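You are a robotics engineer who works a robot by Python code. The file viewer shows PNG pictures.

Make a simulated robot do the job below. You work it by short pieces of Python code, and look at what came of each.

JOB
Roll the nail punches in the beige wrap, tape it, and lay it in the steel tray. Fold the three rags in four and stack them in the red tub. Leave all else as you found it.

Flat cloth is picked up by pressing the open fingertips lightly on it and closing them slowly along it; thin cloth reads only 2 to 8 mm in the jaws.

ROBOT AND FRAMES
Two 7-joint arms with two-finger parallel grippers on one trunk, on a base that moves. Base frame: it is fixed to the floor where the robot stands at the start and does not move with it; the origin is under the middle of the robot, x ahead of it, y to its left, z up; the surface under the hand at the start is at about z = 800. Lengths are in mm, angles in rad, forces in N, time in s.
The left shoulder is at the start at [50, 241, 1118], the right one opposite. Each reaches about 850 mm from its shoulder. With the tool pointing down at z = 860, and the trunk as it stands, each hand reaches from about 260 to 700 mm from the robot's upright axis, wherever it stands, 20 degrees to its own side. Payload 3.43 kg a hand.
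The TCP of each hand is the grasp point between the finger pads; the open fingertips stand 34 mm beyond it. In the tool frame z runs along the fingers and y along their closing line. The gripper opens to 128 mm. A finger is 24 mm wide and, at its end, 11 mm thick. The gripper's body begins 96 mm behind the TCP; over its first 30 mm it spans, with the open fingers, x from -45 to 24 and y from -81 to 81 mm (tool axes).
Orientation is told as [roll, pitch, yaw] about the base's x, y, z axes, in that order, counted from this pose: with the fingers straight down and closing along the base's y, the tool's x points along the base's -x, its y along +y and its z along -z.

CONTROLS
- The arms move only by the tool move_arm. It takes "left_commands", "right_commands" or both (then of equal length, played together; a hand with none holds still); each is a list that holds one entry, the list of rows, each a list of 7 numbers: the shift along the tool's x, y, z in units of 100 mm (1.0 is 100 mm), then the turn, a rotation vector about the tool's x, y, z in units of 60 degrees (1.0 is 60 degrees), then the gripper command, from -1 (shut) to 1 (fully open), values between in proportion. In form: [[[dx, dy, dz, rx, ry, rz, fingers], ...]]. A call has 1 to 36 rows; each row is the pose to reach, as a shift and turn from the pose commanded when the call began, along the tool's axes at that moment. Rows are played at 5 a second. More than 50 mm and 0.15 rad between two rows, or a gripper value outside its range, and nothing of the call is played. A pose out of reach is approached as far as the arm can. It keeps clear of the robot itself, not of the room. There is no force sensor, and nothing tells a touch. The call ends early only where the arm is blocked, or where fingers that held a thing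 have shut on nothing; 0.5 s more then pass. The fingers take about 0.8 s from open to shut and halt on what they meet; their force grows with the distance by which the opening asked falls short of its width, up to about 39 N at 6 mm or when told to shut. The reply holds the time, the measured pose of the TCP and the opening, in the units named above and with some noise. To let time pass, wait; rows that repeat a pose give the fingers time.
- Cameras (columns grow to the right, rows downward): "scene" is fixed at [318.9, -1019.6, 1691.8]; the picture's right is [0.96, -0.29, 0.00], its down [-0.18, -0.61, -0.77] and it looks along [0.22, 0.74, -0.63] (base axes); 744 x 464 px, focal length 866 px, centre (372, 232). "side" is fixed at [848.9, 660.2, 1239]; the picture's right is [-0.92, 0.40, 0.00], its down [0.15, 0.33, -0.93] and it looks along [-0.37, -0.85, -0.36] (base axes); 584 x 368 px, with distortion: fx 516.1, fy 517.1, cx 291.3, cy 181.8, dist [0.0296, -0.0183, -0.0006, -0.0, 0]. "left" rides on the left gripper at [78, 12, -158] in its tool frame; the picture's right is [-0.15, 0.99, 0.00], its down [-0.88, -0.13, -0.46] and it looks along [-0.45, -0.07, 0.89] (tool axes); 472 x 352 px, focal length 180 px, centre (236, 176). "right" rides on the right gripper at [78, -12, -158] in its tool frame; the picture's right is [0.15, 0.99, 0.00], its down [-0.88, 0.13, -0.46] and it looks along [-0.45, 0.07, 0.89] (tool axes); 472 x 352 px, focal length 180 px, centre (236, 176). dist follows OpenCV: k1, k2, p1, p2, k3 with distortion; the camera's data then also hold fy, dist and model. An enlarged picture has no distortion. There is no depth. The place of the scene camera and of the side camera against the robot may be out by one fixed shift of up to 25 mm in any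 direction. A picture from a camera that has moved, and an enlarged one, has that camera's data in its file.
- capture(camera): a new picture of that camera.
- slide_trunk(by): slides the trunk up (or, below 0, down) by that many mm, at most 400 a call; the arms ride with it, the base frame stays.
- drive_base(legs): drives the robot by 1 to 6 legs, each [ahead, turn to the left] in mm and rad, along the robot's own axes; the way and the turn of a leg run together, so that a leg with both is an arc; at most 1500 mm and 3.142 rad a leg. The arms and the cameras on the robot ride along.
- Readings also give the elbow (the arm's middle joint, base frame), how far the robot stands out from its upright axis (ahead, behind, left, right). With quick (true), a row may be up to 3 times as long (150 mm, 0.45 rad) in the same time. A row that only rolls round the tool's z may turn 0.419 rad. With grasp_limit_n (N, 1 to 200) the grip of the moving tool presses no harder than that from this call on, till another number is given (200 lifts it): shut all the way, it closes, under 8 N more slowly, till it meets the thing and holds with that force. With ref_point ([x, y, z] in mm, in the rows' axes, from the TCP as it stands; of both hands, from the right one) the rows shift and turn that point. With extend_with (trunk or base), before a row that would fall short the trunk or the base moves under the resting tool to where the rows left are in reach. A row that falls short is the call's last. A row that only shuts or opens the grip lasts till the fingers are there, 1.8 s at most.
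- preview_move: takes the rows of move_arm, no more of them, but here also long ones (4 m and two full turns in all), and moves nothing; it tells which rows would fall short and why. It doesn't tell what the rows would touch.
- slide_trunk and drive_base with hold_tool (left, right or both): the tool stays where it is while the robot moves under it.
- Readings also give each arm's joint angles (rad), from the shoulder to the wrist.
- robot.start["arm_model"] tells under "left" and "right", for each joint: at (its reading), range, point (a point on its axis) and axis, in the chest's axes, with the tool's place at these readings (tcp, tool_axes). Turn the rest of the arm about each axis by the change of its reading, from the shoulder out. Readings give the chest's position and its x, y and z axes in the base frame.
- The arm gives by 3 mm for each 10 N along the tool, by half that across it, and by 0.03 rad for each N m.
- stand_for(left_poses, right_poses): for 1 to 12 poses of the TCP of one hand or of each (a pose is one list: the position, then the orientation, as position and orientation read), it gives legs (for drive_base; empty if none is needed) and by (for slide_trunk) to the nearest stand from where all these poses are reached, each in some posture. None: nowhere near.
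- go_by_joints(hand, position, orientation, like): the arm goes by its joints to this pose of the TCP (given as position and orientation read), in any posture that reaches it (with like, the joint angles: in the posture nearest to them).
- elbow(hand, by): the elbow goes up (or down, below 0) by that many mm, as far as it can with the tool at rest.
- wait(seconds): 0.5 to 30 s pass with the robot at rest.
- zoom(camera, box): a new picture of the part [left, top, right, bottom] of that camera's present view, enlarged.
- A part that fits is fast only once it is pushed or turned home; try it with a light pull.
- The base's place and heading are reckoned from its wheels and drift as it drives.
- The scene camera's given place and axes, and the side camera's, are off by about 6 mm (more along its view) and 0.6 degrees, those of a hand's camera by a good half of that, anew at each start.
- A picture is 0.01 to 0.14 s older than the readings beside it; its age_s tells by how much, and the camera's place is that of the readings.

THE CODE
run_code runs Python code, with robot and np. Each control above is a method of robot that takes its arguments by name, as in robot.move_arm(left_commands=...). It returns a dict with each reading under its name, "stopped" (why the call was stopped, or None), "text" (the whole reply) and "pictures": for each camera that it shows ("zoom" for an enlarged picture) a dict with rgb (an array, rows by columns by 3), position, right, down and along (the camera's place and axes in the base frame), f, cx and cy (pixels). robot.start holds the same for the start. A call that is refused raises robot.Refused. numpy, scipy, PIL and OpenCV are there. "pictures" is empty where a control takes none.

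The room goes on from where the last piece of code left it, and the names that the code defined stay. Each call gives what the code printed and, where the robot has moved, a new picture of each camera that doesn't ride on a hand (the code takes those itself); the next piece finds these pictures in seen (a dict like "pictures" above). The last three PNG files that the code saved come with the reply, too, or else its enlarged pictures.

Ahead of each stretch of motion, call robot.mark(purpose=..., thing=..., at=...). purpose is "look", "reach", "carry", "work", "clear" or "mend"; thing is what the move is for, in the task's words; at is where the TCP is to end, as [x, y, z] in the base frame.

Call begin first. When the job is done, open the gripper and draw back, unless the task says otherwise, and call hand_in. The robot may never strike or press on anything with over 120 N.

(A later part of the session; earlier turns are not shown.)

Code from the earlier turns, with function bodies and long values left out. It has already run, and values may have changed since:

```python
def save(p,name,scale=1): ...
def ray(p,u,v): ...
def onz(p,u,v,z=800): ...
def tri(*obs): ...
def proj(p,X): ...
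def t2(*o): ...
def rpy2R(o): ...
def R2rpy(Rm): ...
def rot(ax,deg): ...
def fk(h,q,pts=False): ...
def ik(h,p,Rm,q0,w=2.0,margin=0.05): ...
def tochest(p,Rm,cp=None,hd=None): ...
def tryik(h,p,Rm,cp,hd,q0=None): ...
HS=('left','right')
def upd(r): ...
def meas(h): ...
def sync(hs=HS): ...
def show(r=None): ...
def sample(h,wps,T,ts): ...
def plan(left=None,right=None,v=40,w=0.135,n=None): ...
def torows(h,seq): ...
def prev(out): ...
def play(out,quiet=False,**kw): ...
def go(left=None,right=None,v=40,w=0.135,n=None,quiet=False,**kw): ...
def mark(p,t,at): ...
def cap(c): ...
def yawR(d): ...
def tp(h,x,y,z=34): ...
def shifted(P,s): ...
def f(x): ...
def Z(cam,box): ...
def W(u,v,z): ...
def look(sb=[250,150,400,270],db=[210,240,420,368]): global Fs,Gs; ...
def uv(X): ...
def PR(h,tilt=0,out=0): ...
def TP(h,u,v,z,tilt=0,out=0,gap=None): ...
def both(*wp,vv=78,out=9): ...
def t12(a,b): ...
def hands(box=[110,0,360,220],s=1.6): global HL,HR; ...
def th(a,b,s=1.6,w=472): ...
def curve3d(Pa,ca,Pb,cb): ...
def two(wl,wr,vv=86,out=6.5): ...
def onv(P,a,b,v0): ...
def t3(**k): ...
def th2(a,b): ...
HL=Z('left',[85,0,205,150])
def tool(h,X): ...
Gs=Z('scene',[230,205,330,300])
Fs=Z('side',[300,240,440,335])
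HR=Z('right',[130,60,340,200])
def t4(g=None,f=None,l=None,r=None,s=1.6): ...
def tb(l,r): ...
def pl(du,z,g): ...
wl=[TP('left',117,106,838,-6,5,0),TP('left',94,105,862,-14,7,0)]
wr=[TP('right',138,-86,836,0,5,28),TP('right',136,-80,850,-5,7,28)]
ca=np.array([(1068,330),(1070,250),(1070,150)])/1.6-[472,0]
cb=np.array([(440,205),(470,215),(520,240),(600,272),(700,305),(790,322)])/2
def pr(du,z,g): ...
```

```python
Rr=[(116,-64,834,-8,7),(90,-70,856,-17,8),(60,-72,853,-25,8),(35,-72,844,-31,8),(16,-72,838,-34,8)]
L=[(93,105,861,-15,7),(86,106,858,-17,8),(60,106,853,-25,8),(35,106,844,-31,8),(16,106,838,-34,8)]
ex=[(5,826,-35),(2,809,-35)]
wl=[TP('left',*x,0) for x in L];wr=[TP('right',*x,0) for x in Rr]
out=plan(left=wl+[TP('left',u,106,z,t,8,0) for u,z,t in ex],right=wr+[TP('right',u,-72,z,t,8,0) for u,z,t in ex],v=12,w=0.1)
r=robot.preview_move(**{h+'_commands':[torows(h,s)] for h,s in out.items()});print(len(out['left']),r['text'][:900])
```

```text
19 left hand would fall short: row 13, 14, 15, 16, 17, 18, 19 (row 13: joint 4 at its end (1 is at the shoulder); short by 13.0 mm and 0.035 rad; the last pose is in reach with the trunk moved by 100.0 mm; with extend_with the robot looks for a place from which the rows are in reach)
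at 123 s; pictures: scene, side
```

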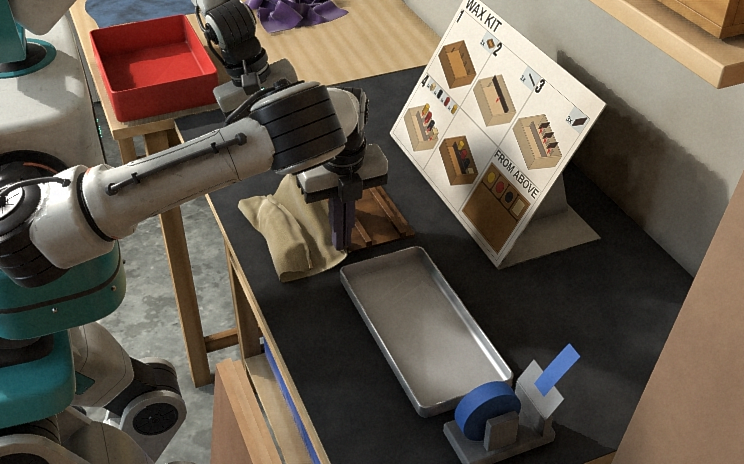

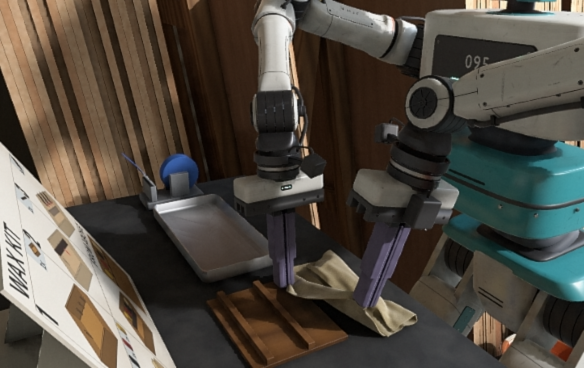

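```python
Rr=[(116,-64,834,-8,7),(90,-70,856,-16,8),(60,-72,853,-22,8),(35,-72,844,-27,8),(16,-72,838,-29,8)]
L=[(93,105,861,-15,7),(86,106,858,-16,8),(60,106,853,-19,8),(35,106,844,-20,8),(16,106,838,-19,8)]
ex=[(5,826,-30),(2,809,-30)]
wl=[TP('left',*x,0) for x in L];wr=[TP('right',*x,0) for x in Rr]
out=plan(left=wl+[TP('left',u,106,z,-18,8,0) for u,z,t in ex],right=wr+[TP('right',u,-72,z,t,8,0) for u,z,t in ex],v=12,w=0.1)
r=robot.preview_move(**{h+'_commands':[torows(h,s)] for h,s in out.items()});print(len(out['left']),r['text'][:900])
if 'every row' in r['text']:
    mark('work','beige wrap',wr[-1][0]);go(left=wl,right=wr,v=12,w=0.1)
    look([220,170,370,300],[280,230,440,350]);hands([130,20,330,220],1.6)
```

```text
19 every row is in reach
left [443.6 165.3 870.1] [-19.2   7.5  92.7] gap 1.8 err [-0.4 -0.1  0.3] [ 0.1 -0.   0.1] q [ 2.05  0.74 -2.18  2.48 -1.96  1.04  0.23]
right [455.8 -21.5 867.4] [ 29.2   6.6 -81.1] gap 2.2 err [ 0.2  0.2 -0. ] [-0.4 -0.  -0.2] q [ 2.15  0.22 -2.22  2.45 -2.15  1.02  0.78]
t 126.4 base [105.3, 7.0, 0.075] chest [106.4, 4.0, 1117.5]
at 127 s; pictures: scene, side, z1.png, z2.png, z3.png
```

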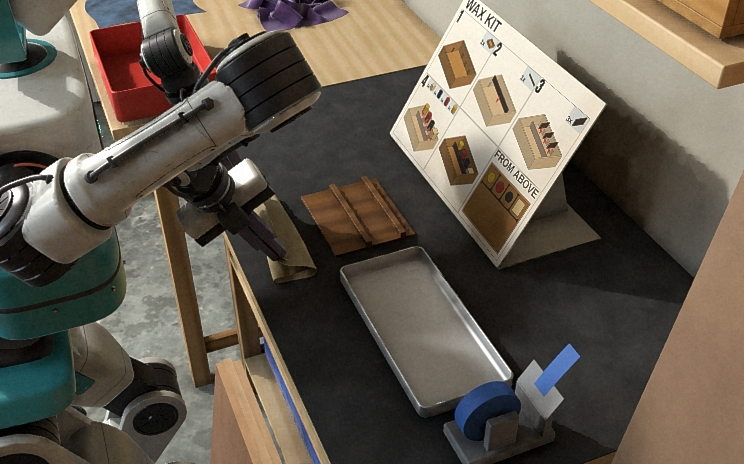

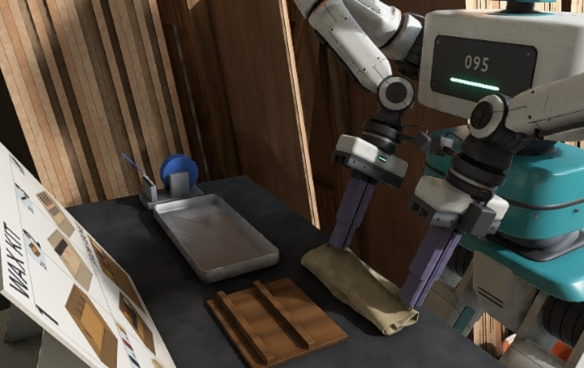

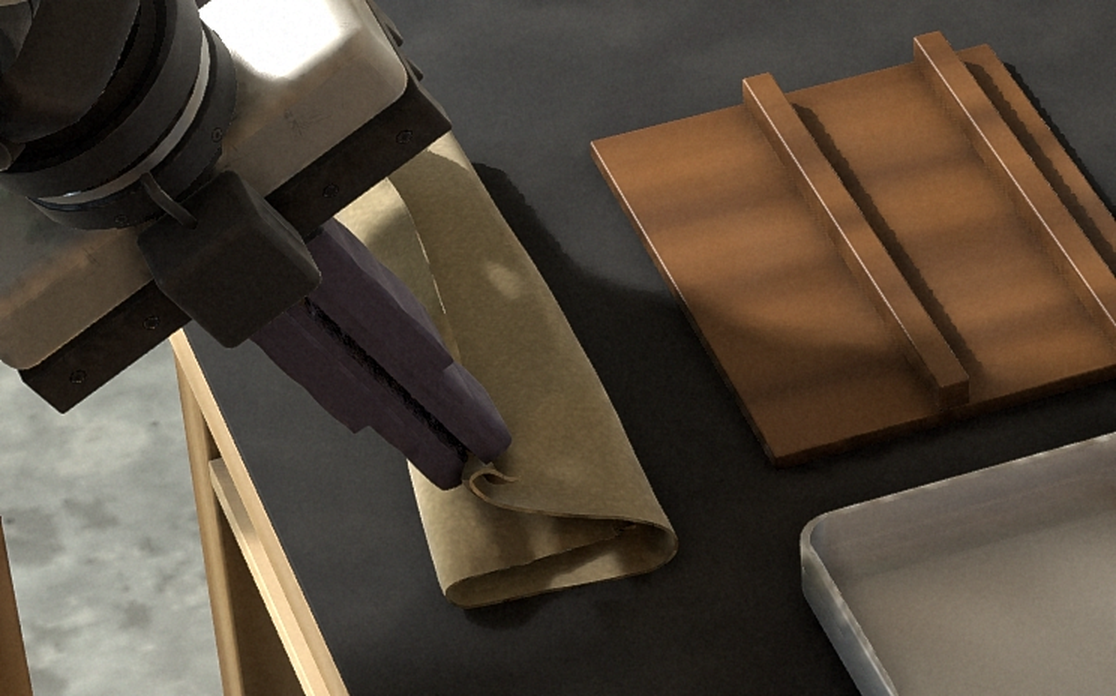

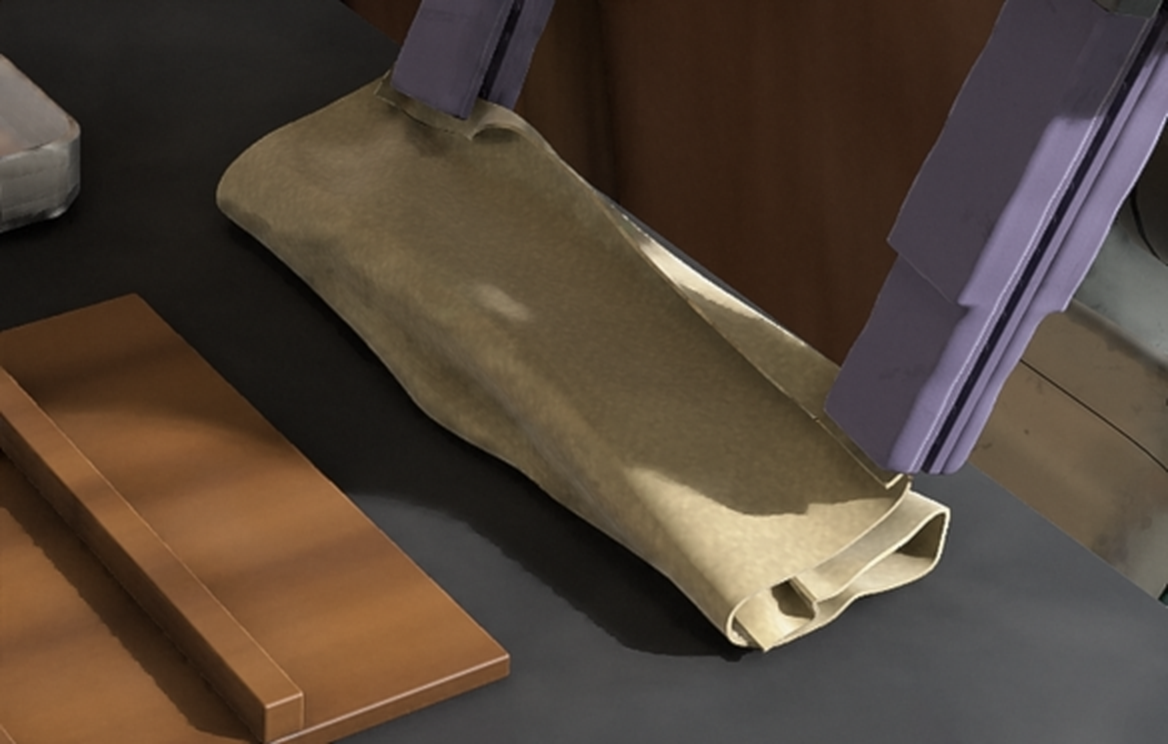

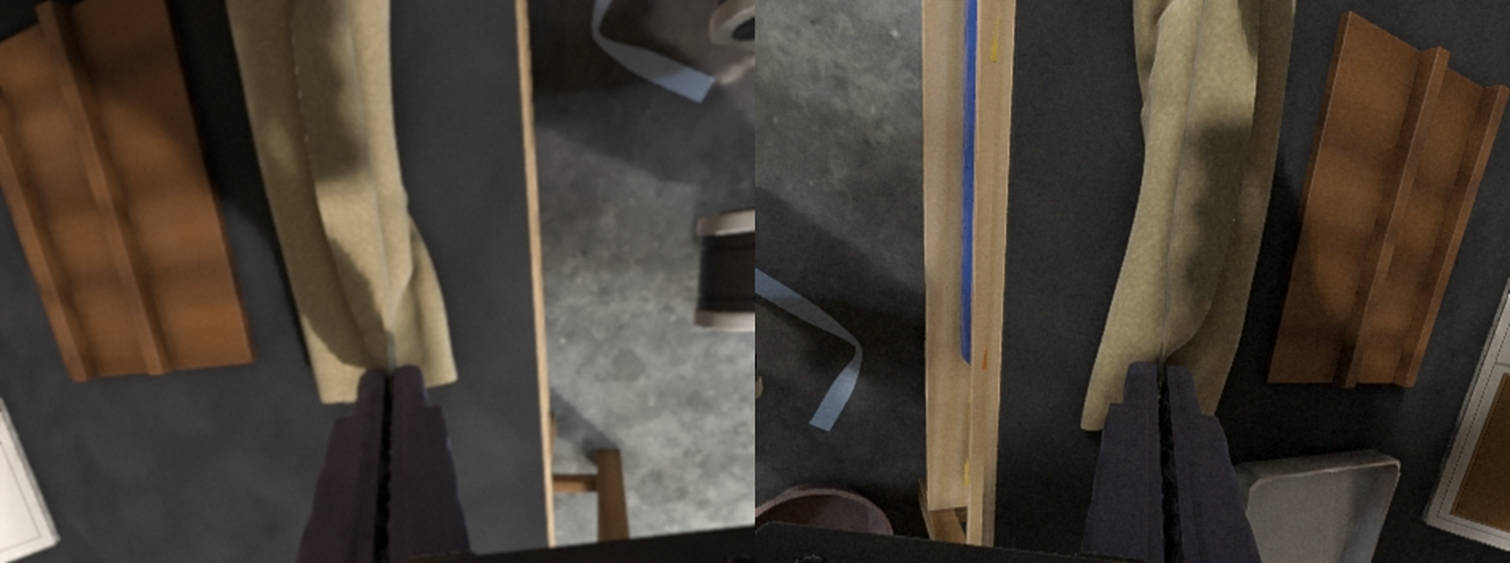

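```python
ex=[(3,829,-30),(-3,818,-30),(-4,810,-30)]
wl=[TP('left',u,106,z,-17,8,0) for u,z,t in ex];wr=[TP('right',u,-72,z,t,8,0) for u,z,t in ex]
out=plan(left=wl,right=wr,v=8,w=0.1)
r=robot.preview_move(**{h+'_commands':[torows(h,s)] for h,s in out.items()});print(len(out['left']),r['text'][:900])
if 'every row' in r['text']:
    mark('work','beige wrap',wr[-1][0]);play(out)
    look([220,170,370,300],[280,230,440,350]);hands([130,20,330,220],1.6)
```

```text
5 every row is in reach
left [425.  163.8 842.2] [-17.2   7.7  92.9] gap 1.8 err [-0.2  0.1  0. ] [-0. -0.  0.] q [ 1.97  0.72 -2.23  2.5  -2.06  1.03  0.31]
right [435.4 -23.1 839.2] [ 30.1   6.8 -81. ] gap 2.2 err [0.2 0.5 0. ] [-0.1  0.1 -0.2] q [ 2.03  0.15 -2.26  2.48 -2.31  1.13  0.93]
t 128.1 base [105.3, 7.0, 0.075] chest [106.3, 4.0, 1119.1]
at 128 s; pictures: scene, side, z1.png, z2.png, z3.png
```

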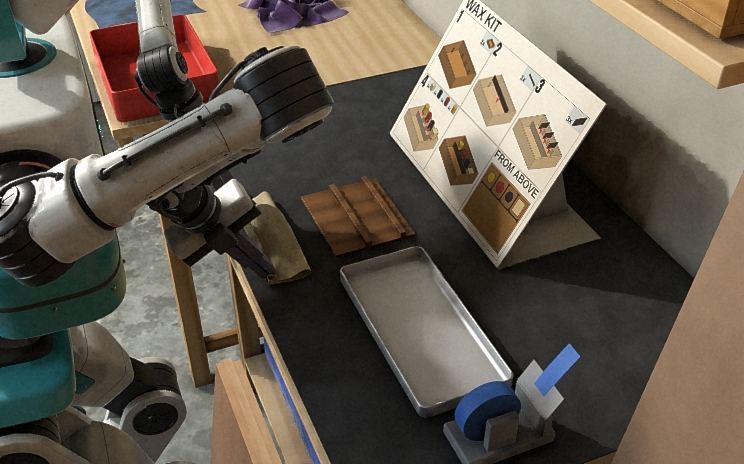

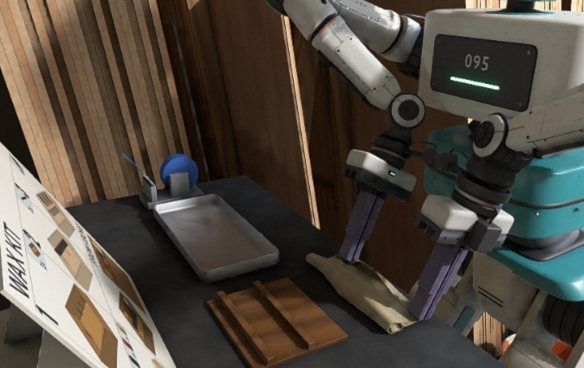

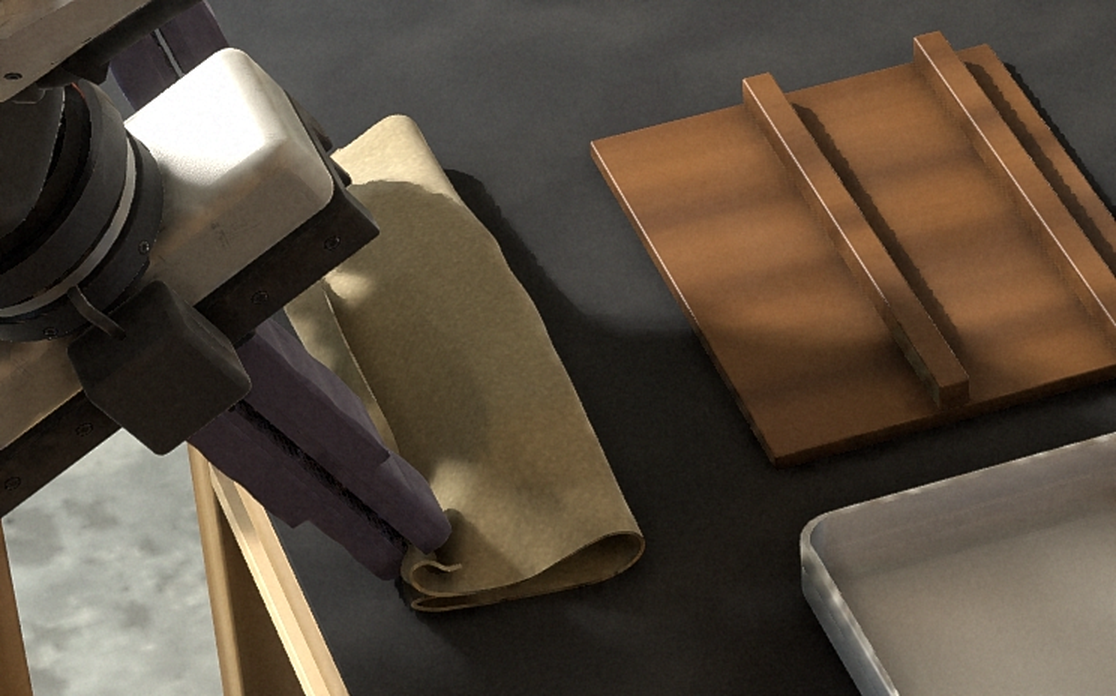

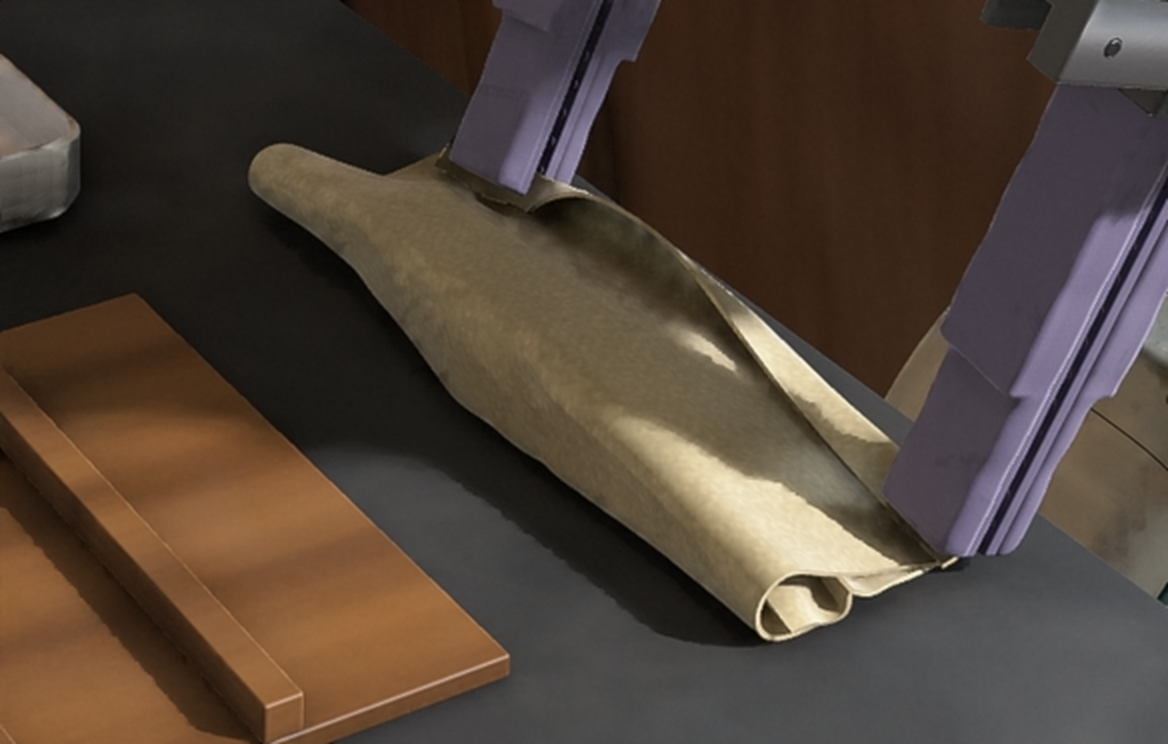

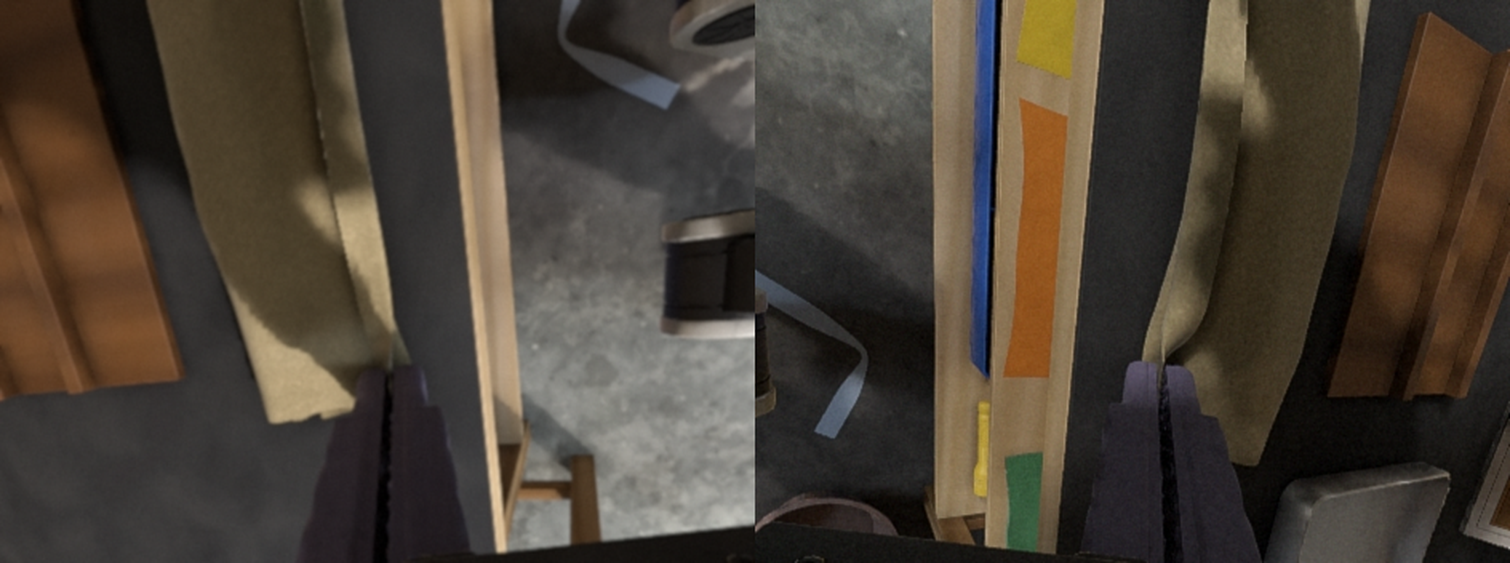

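```python
print('front bottom (side)',[uv(onz(Fs,x/2,y/2,803)) for x,y in [(300,232),(360,280),(420,350),(455,400),(545,465),(650,550),(760,636)]])
print('front (scene) z810',[uv(onz(Gs,x/1.5,y/1.5,810)) for x,y in [(450,180),(495,240),(530,295),(580,400),(640,535)]])
print('front (HR) z810',[uv(onz(HR,x/1.6-472,y/1.6,810)) for x,y in [(1362,50),(1355,140),(1335,230),(1305,350),(1260,460)]])
print('front (HL) z810',[uv(onz(HL,x/1.6,y/1.6,810)) for x,y in [(155,20),(175,120),(195,205),(225,285),(268,420)]])
ca=np.array([(1247,20),(1245,100),(1235,170),(1222,240),(1205,310)])/1.6-[472,0]
cb=np.array([(540,207),(580,195),(640,225),(690,265),(740,335),(800,405),(880,490)])/2
curve3d(HR,ca,Fs,cb)
A=Z('right',[130,0,260,200]);save(A,'a.png',2)
B=Z('side',[370,305,425,345]);save(B,'b.png',2)
C=Z('scene',[262,255,322,290]);save(C,'c.png',1.5)
```

```text
front bottom (side) [array([ 53.3, -84.4, 803. ]), array([ 52.2, -55.7, 803. ]), array([ 56.8, -19.8, 803. ]), array([ 61.6,   3.3, 803. ]), array([ 58.2,  36.8, 803. ]), array([ 56.6,  76. , 803. ]), array([ 54.4, 113. , 803. ])]
front (scene) z810 [array([ 57.2,  83.1, 810. ]), array([ 61.2,  48.2, 810. ]), array([ 63. ,  17.9, 810. ]), array([ 61.6, -35.7, 810. ]), array([  58.7, -100. ,  810. ])]
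front (HR) z810 [array([ 71.1,  69.8, 810. ]), array([ 79.7,  40.1, 810. ]), array([ 81. ,   4.7, 810. ]), array([ 80.8, -49.5, 810. ]), array([  67.9, -106.2,  810. ])]
front (HL) z810 [array([ 65.6, -39. , 810. ]), array([ 67.6,  -7.6, 810. ]), array([ 68.1,  22.5, 810. ]), array([ 63. ,  54.4, 810. ]), array([ 57.5, 114.6, 810. ])]
[  4.5  55.5 821. ] [0.1, 0.1]
[  3.9  32.4 827.9] [0.0, 0.0]
[  1.9  11.4 831.7] [0.0, 0.0]
[  2.2 -10.2 831.3] [0.1, 0.1]
[  5.8 -34.6 824. ] [0.0, 0.0]
at 128 s; pictures: a.png, b.png, c.png
```

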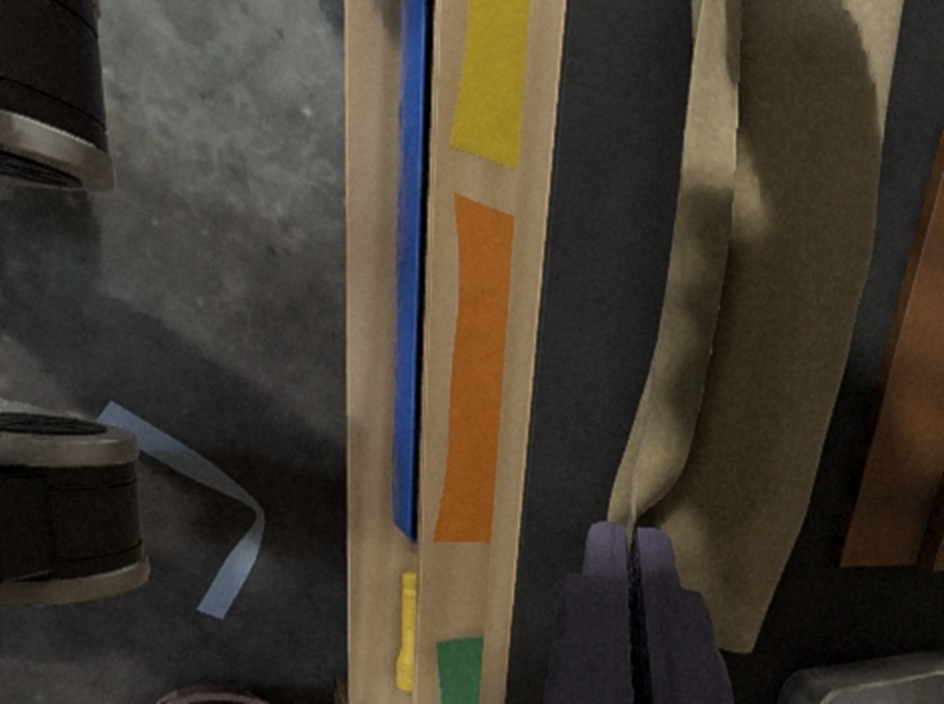

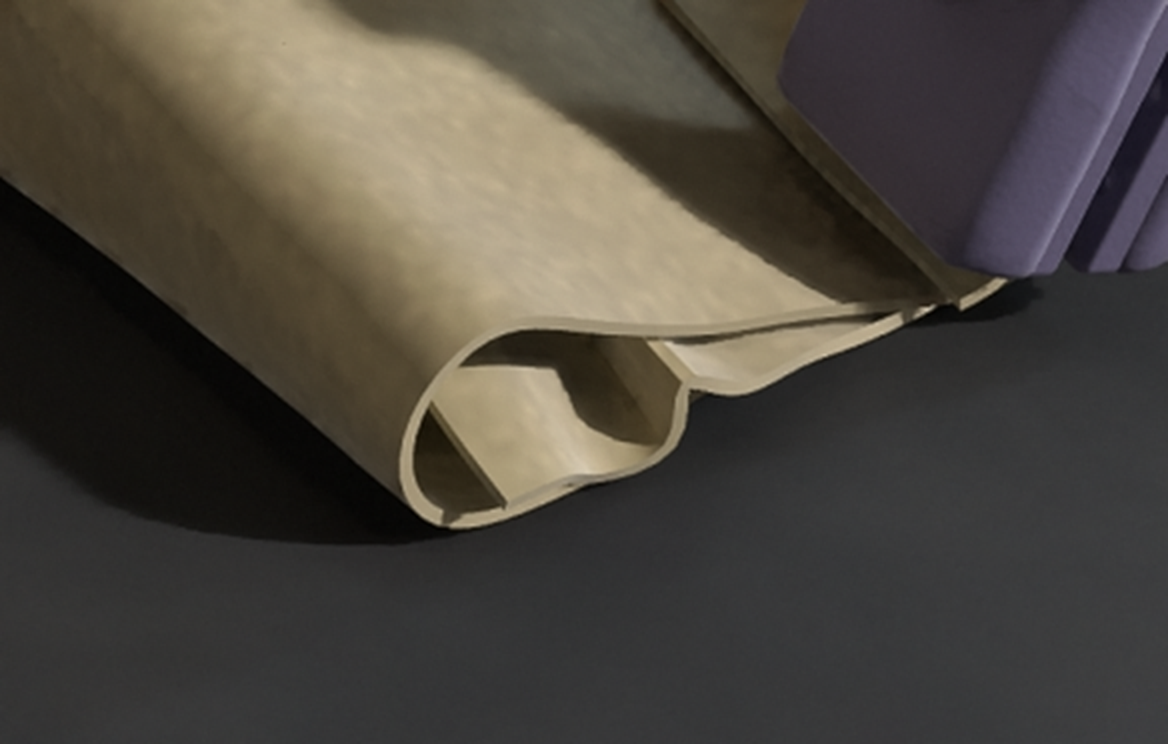

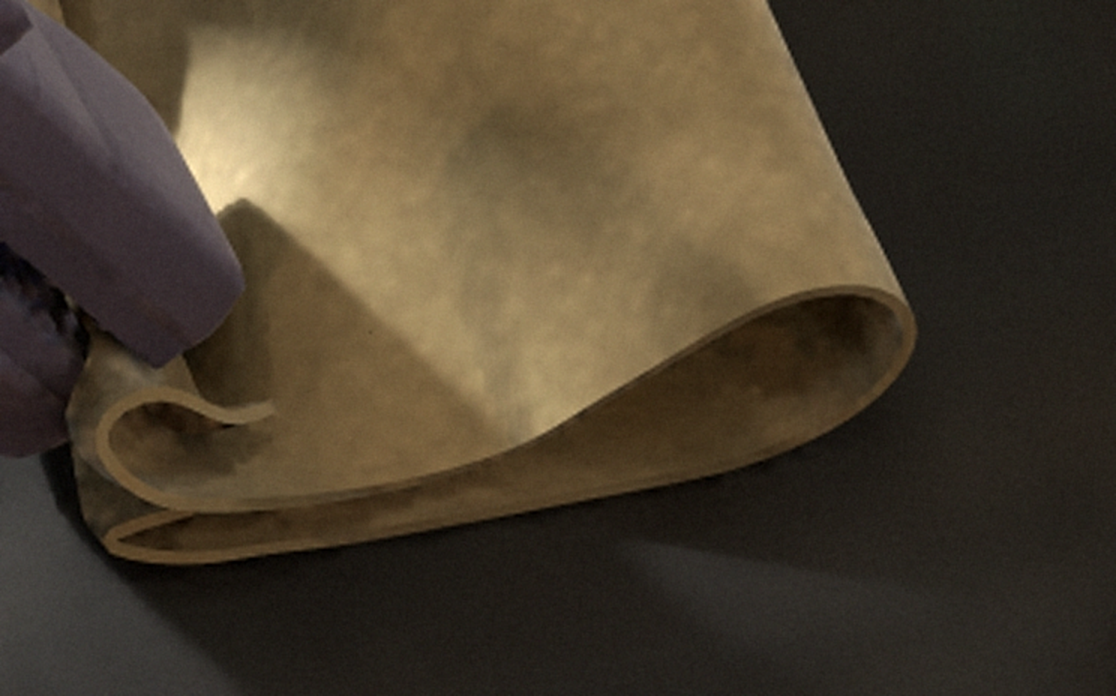

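```python
wl=[TP('left',-19,107,809,-10,8,0)];wr=[TP('right',-19,-73,810,-26,8,0)]
out=plan(left=wl,right=wr,v=4,w=0.1)
r=robot.preview_move(**{h+'_commands':[torows(h,s)] for h,s in out.items()});print(len(out['left']),r['text'][:900])
if 'every row' in r['text']:
    mark('work','beige wrap',wr[-1][0]);play(out)
    look([220,170,370,300],[280,230,440,350]);hands([130,20,330,220],1.6)
```

```text
4 every row is in reach
left [414.8 163.  842.3] [-10.    7.9  93.9] gap 1.8 err [ 0.7 -0.7  0.1] [-0.   0.1  0.1] q [ 2.    0.73 -2.21  2.45 -1.85  0.99  0.17]
right [422.8 -25.8 840. ] [ 26.4   7.1 -81.4] gap 2.5 err [ 0.4 -0.  -0.3] [-0.1 -0.2 -0.2] q [ 2.06  0.17 -2.24  2.49 -2.24  1.07  0.9 ]
t 129.4 base [105.3, 7.0, 0.075] chest [106.4, 4.2, 1117.9]
at 129 s; pictures: scene, side, z1.png, z2.png, z3.png
```

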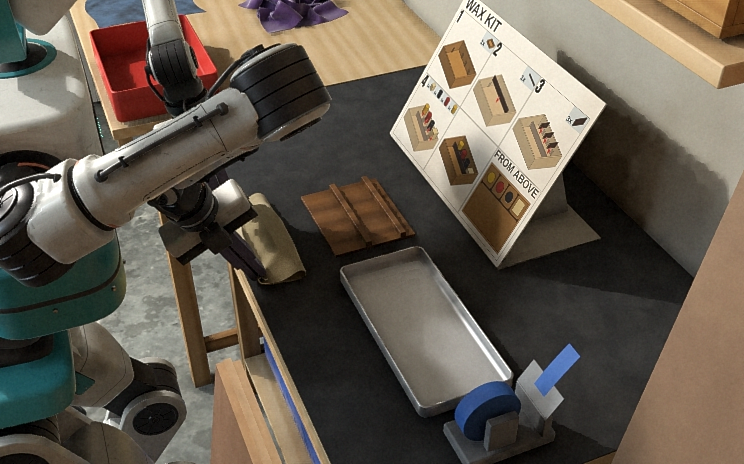

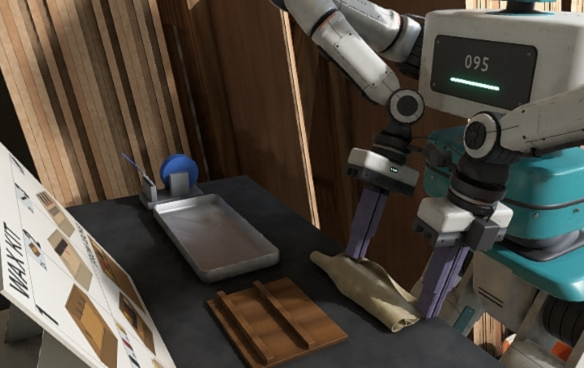

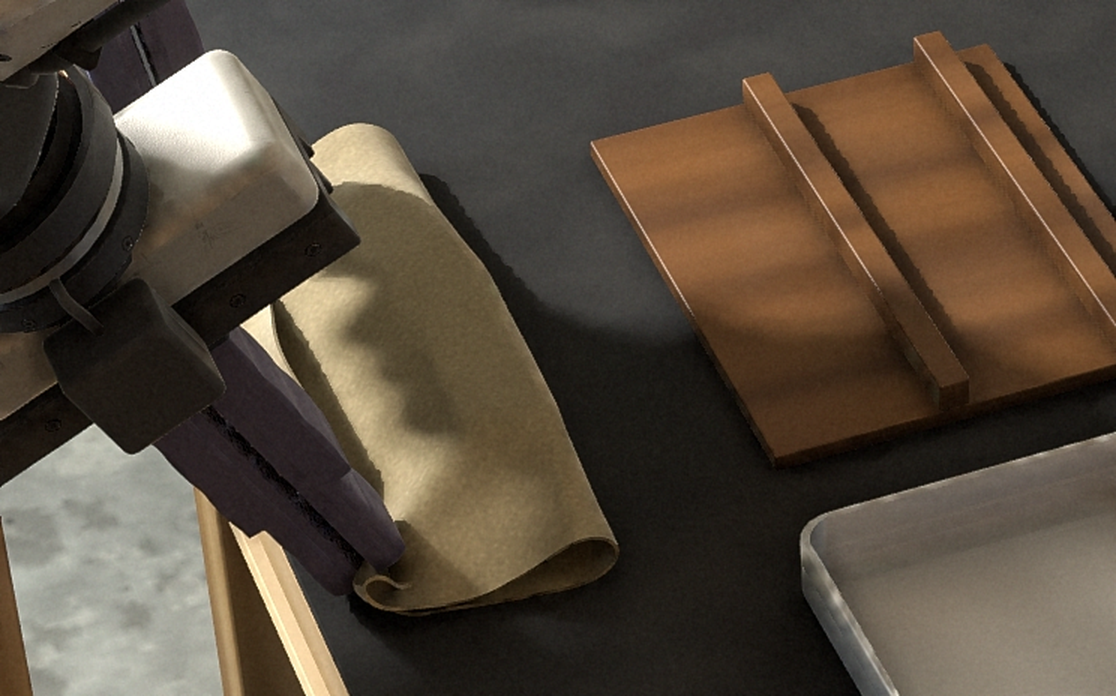

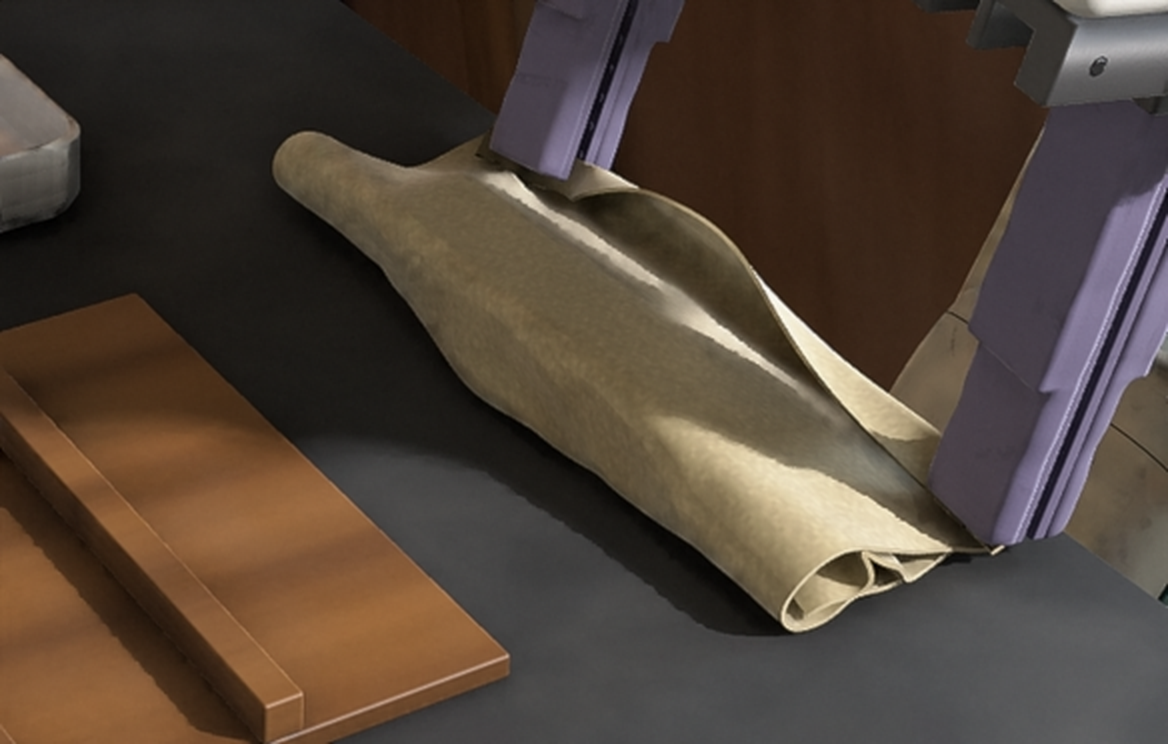

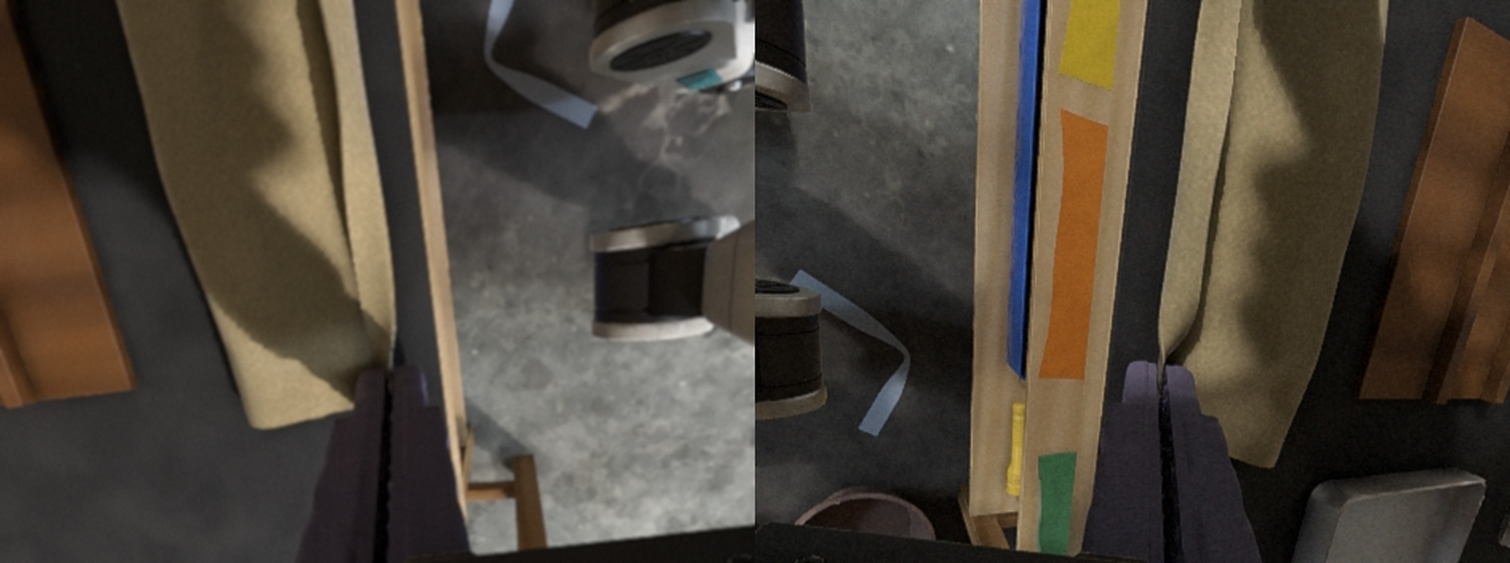

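```python
wl=[TP('left',-26,107,809,-7,8,0),TP('left',-30,107,808,-5,8,14),TP('left',-52,107,806,3,8,16),TP('left',-62,122,835,5,12,30)]
wr=[TP('right',-26,-73,810,-23,8,0),TP('right',-30,-73,809,-20,8,14),TP('right',-54,-73,804,-10,8,16),TP('right',-62,-70,835,-3,8,30)]
out=plan(left=wl,right=wr,v=[4,4,8,14],w=0.1,n=[2,3,3,2])
r=robot.preview_move(**{h+'_commands':[torows(h,s)] for h,s in out.items()});print(len(out['left']),r['text'][:900])
if 'every row' in r['text']:
    mark('clear','beige wrap',wr[-1][0]);play(out)
    look([200,170,350,300],[290,230,450,350]);hands([130,0,330,220],1.6)
```

```text
11 every row is in reach
left [378.  177.1 867.8] [ 4.9 11.9 96.1] gap 30.2 err [-0.4 -0.8 -0.3] [ 0.1 -0.2 -0.1] q [ 2.04  0.91 -2.17  2.41 -1.4   1.03 -0.2 ]
right [392.3 -25.1 868.1] [  3.3   7.8 -84.4] gap 29.9 err [ 0.   0.4 -0.5] [-0.2 -0.3 -0.1] q [ 2.16  0.33 -2.16  2.35 -1.49  0.82  0.28]
t 132.2 base [105.3, 7.0, 0.075] chest [106.5, 4.0, 1118.2]
at 132 s; pictures: scene, side, z1.png, z2.png, z3.png
```

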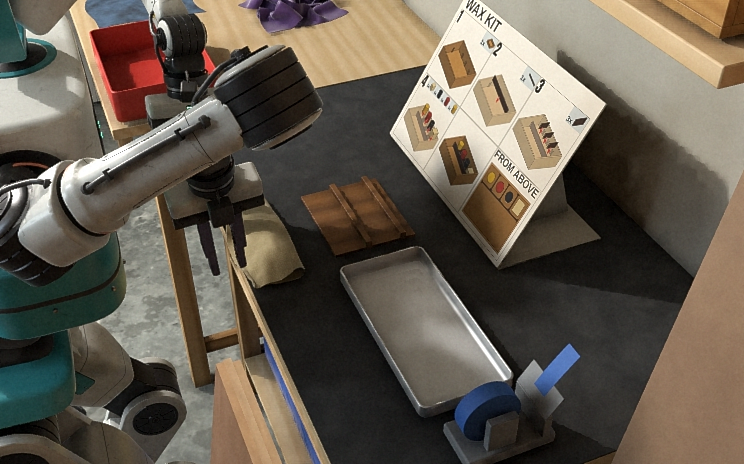

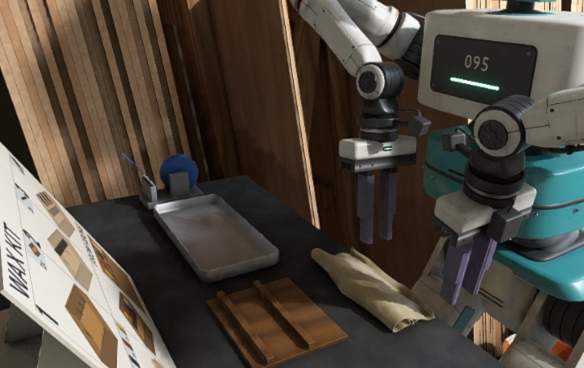

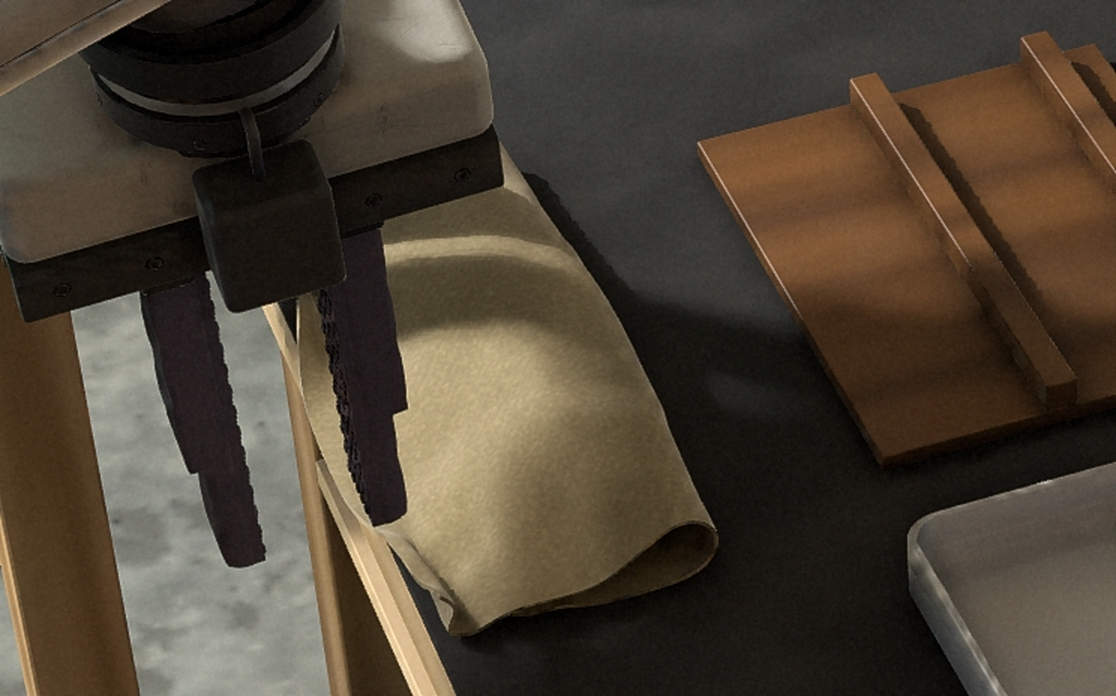

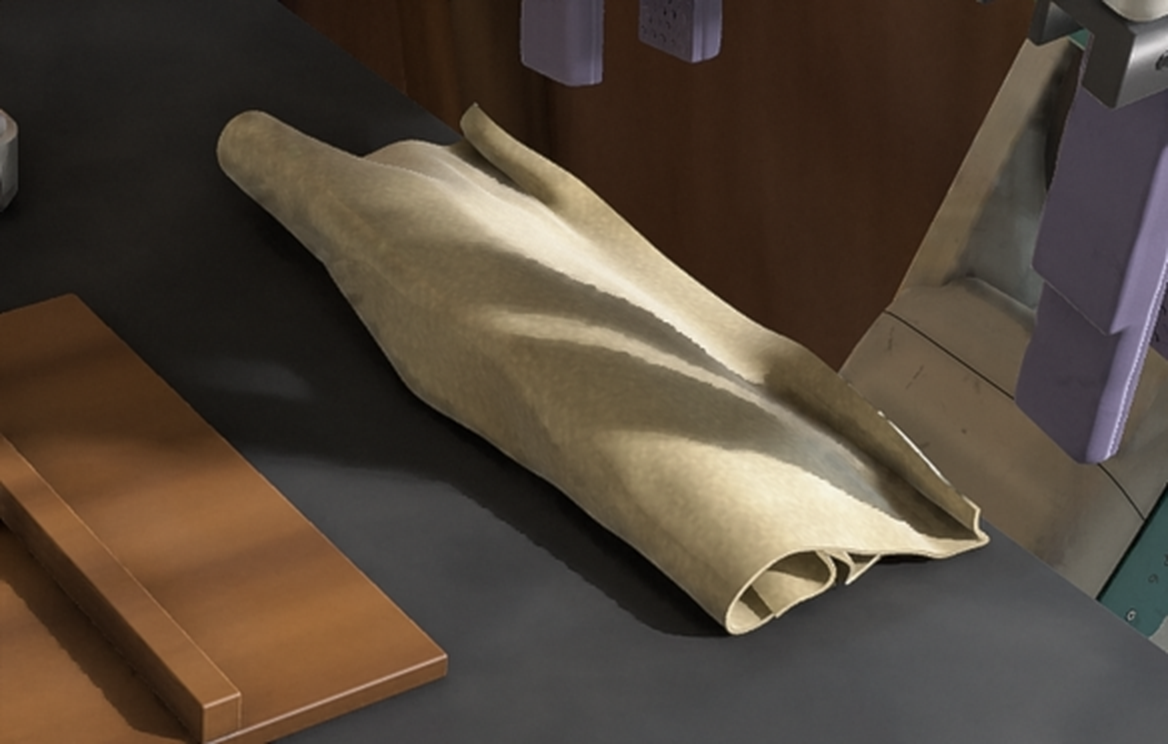

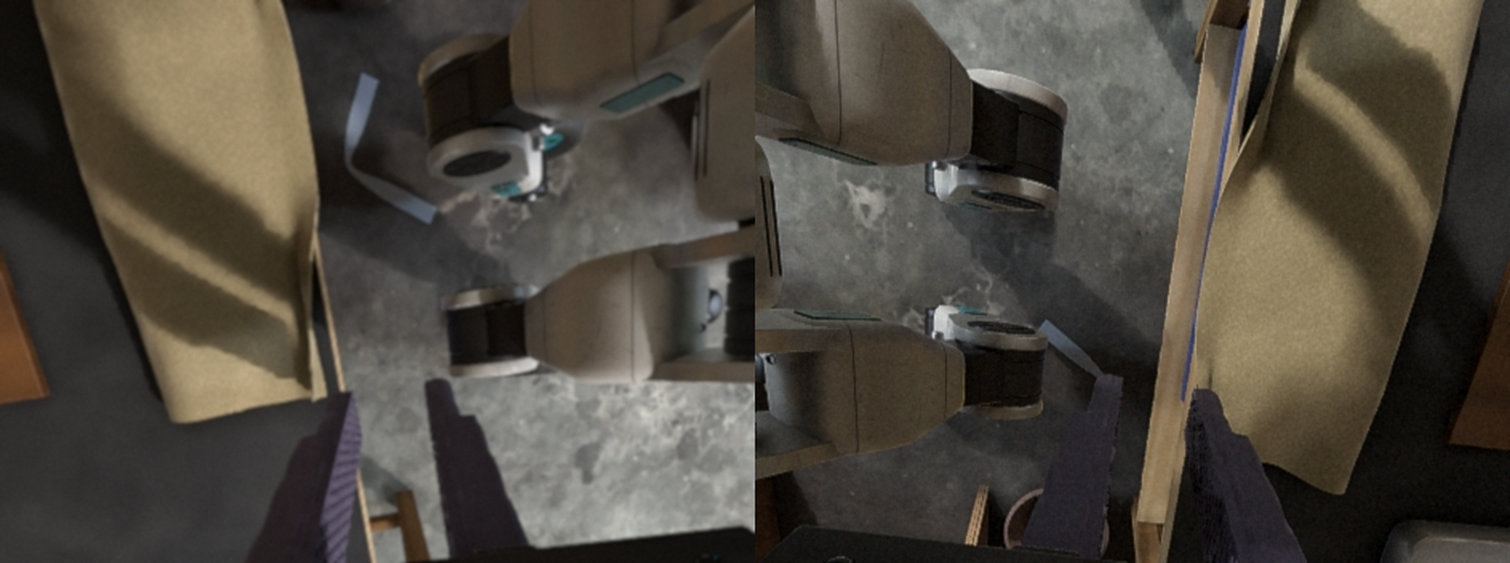

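```python
print('front bottom (side)',[uv(onz(Fs,x/2,y/2,803)) for x,y in [(325,262),(410,390),(480,437),(560,490),(650,570)]])
print('front (scene) z815',[uv(onz(Gs,x/1.5,y/1.5,815)) for x,y in [(545,215),(590,275),(630,340),(665,415)]])
print('front (HR) z822',[uv(onz(HR,x/1.6-472,y/1.6,822)) for x,y in [(1468,50),(1445,150),(1437,215),(1400,325)]])
print('front (HL) z822',[uv(onz(HL,x/1.6,y/1.6,822)) for x,y in [(45,40),(70,150),(100,235),(135,330)]])
am=robot.start['arm_model']
for h in HS: print(h,[j['range'] for j in am[h]['joints']] if 'joints' in am[h] else am[h])
```

```text
front bottom (side) [array([ 40.9, -59.8, 803. ]), array([ 55.4,   1.7, 803. ]), array([ 52. ,  26.9, 803. ]), array([ 48.1,  54. , 803. ]), array([ 48.7,  88.9, 803. ])]
front (scene) z815 [array([ 46.8,  60.8, 815. ]), array([ 50.9,  26.7, 815. ]), array([ 52.7,  -8.1, 815. ]), array([ 51.7, -45.6, 815. ])]
front (HR) z822 [array([ 43.4,  86.7, 822. ]), array([ 46.6,  53.1, 822. ]), array([ 52.1,  29.3, 822. ]), array([ 51.1, -17.6, 822. ])]
front (HL) z822 [array([ 47.8, -38.6, 822. ]), array([ 50.3,  -1.4, 822. ]), array([ 48.1,  30.9, 822. ]), array([ 44.7,  70.5, 822. ])]
left {'at': [2.37487, 0.58189, -2.12092, 1.21231, -0.94806, 1.75964, -2.63702], 'range': [[-1.15192, 2.96706], [-0.40143, 2.56563], [-2.56563, 2.56563], [0.03491, 2.51327], [-2.86234, 2.86234], [-2.00713, 2.00713], [-3.00197, 3.00197]], 'point': [[50.0, 176.7, 0.0], [50.0, 241.1, 0.0], [103.9, 292.3, 56.0], [243.7, 397.3, 186.0], [332.2, 367.0, 215.5], [507.7, 270.3, 253.7], [507.7, 270.3, 198.7]], 'axis': [[0.0, -1.0, 0.0], [-0.7202, 0.0, 0.6938], [-0.5796, -0.5496, -0.6017], [0.4146, 0.4368, -0.7983], [-0.8603, 0.4741, -0.1874], [0.4827, 0.8758, -0.0007], [0.0006, 0.0004, 1.0]], 'slides': [False, False, False, False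, False, False, False], 'tcp': [507.6, 270.2, 17.7], 'tool_axes': [[-1.0, -0.0008, 0.0006], [-0.0008, 1.0, -0.0004], [-0.0006, -0.0004, -1.0]]}
right {'at': [2.36335, 0.55746, -1.85022, 1.62001, -0.90495, 1.71007, -2.12808], 'range': [[-1.15192, 2.96706], [-0.40143, 2.56563], [-2.56563, 2.56563], [0.03491, 2.51327], [-2.86234, 2.86234], [-2.00713, 2.00713], [-3.00197, 3.00197]], 'point': [[50.0, -176.8, 0.0], [50.0, -241.2, 0.0], [105.4, -290.3, 56.2], [245.8, -388.8, 190.7], [308.5, -317.9, 216.3], [415.2, -146.4, 244.5], [415.2, -146.4, 189.5]], 'axis': [[0.0, -1.0, 0.0], [0.7121, 0.0, -0.702], [0.5958, -0.529, 0.6044], [-0.5821, 0.2341, 0.7787], [0.5234, 0.8407, 0.1385], [-0.8489, 0.5285, -0.0003], [0.0001, -0.0004, -1.0]], 'slides': [False, False, False, False, False, False, False], 'tcp': [415.2, -146.4, 8.5], 'tool_axes': [[-1.0, -0.0003, -0.0001], [-0.0003, 1.0, -0.0004], [0.0001, -0.0004, -1.0]]}
at 132 s; pictures: none, as the robot has not moved
```

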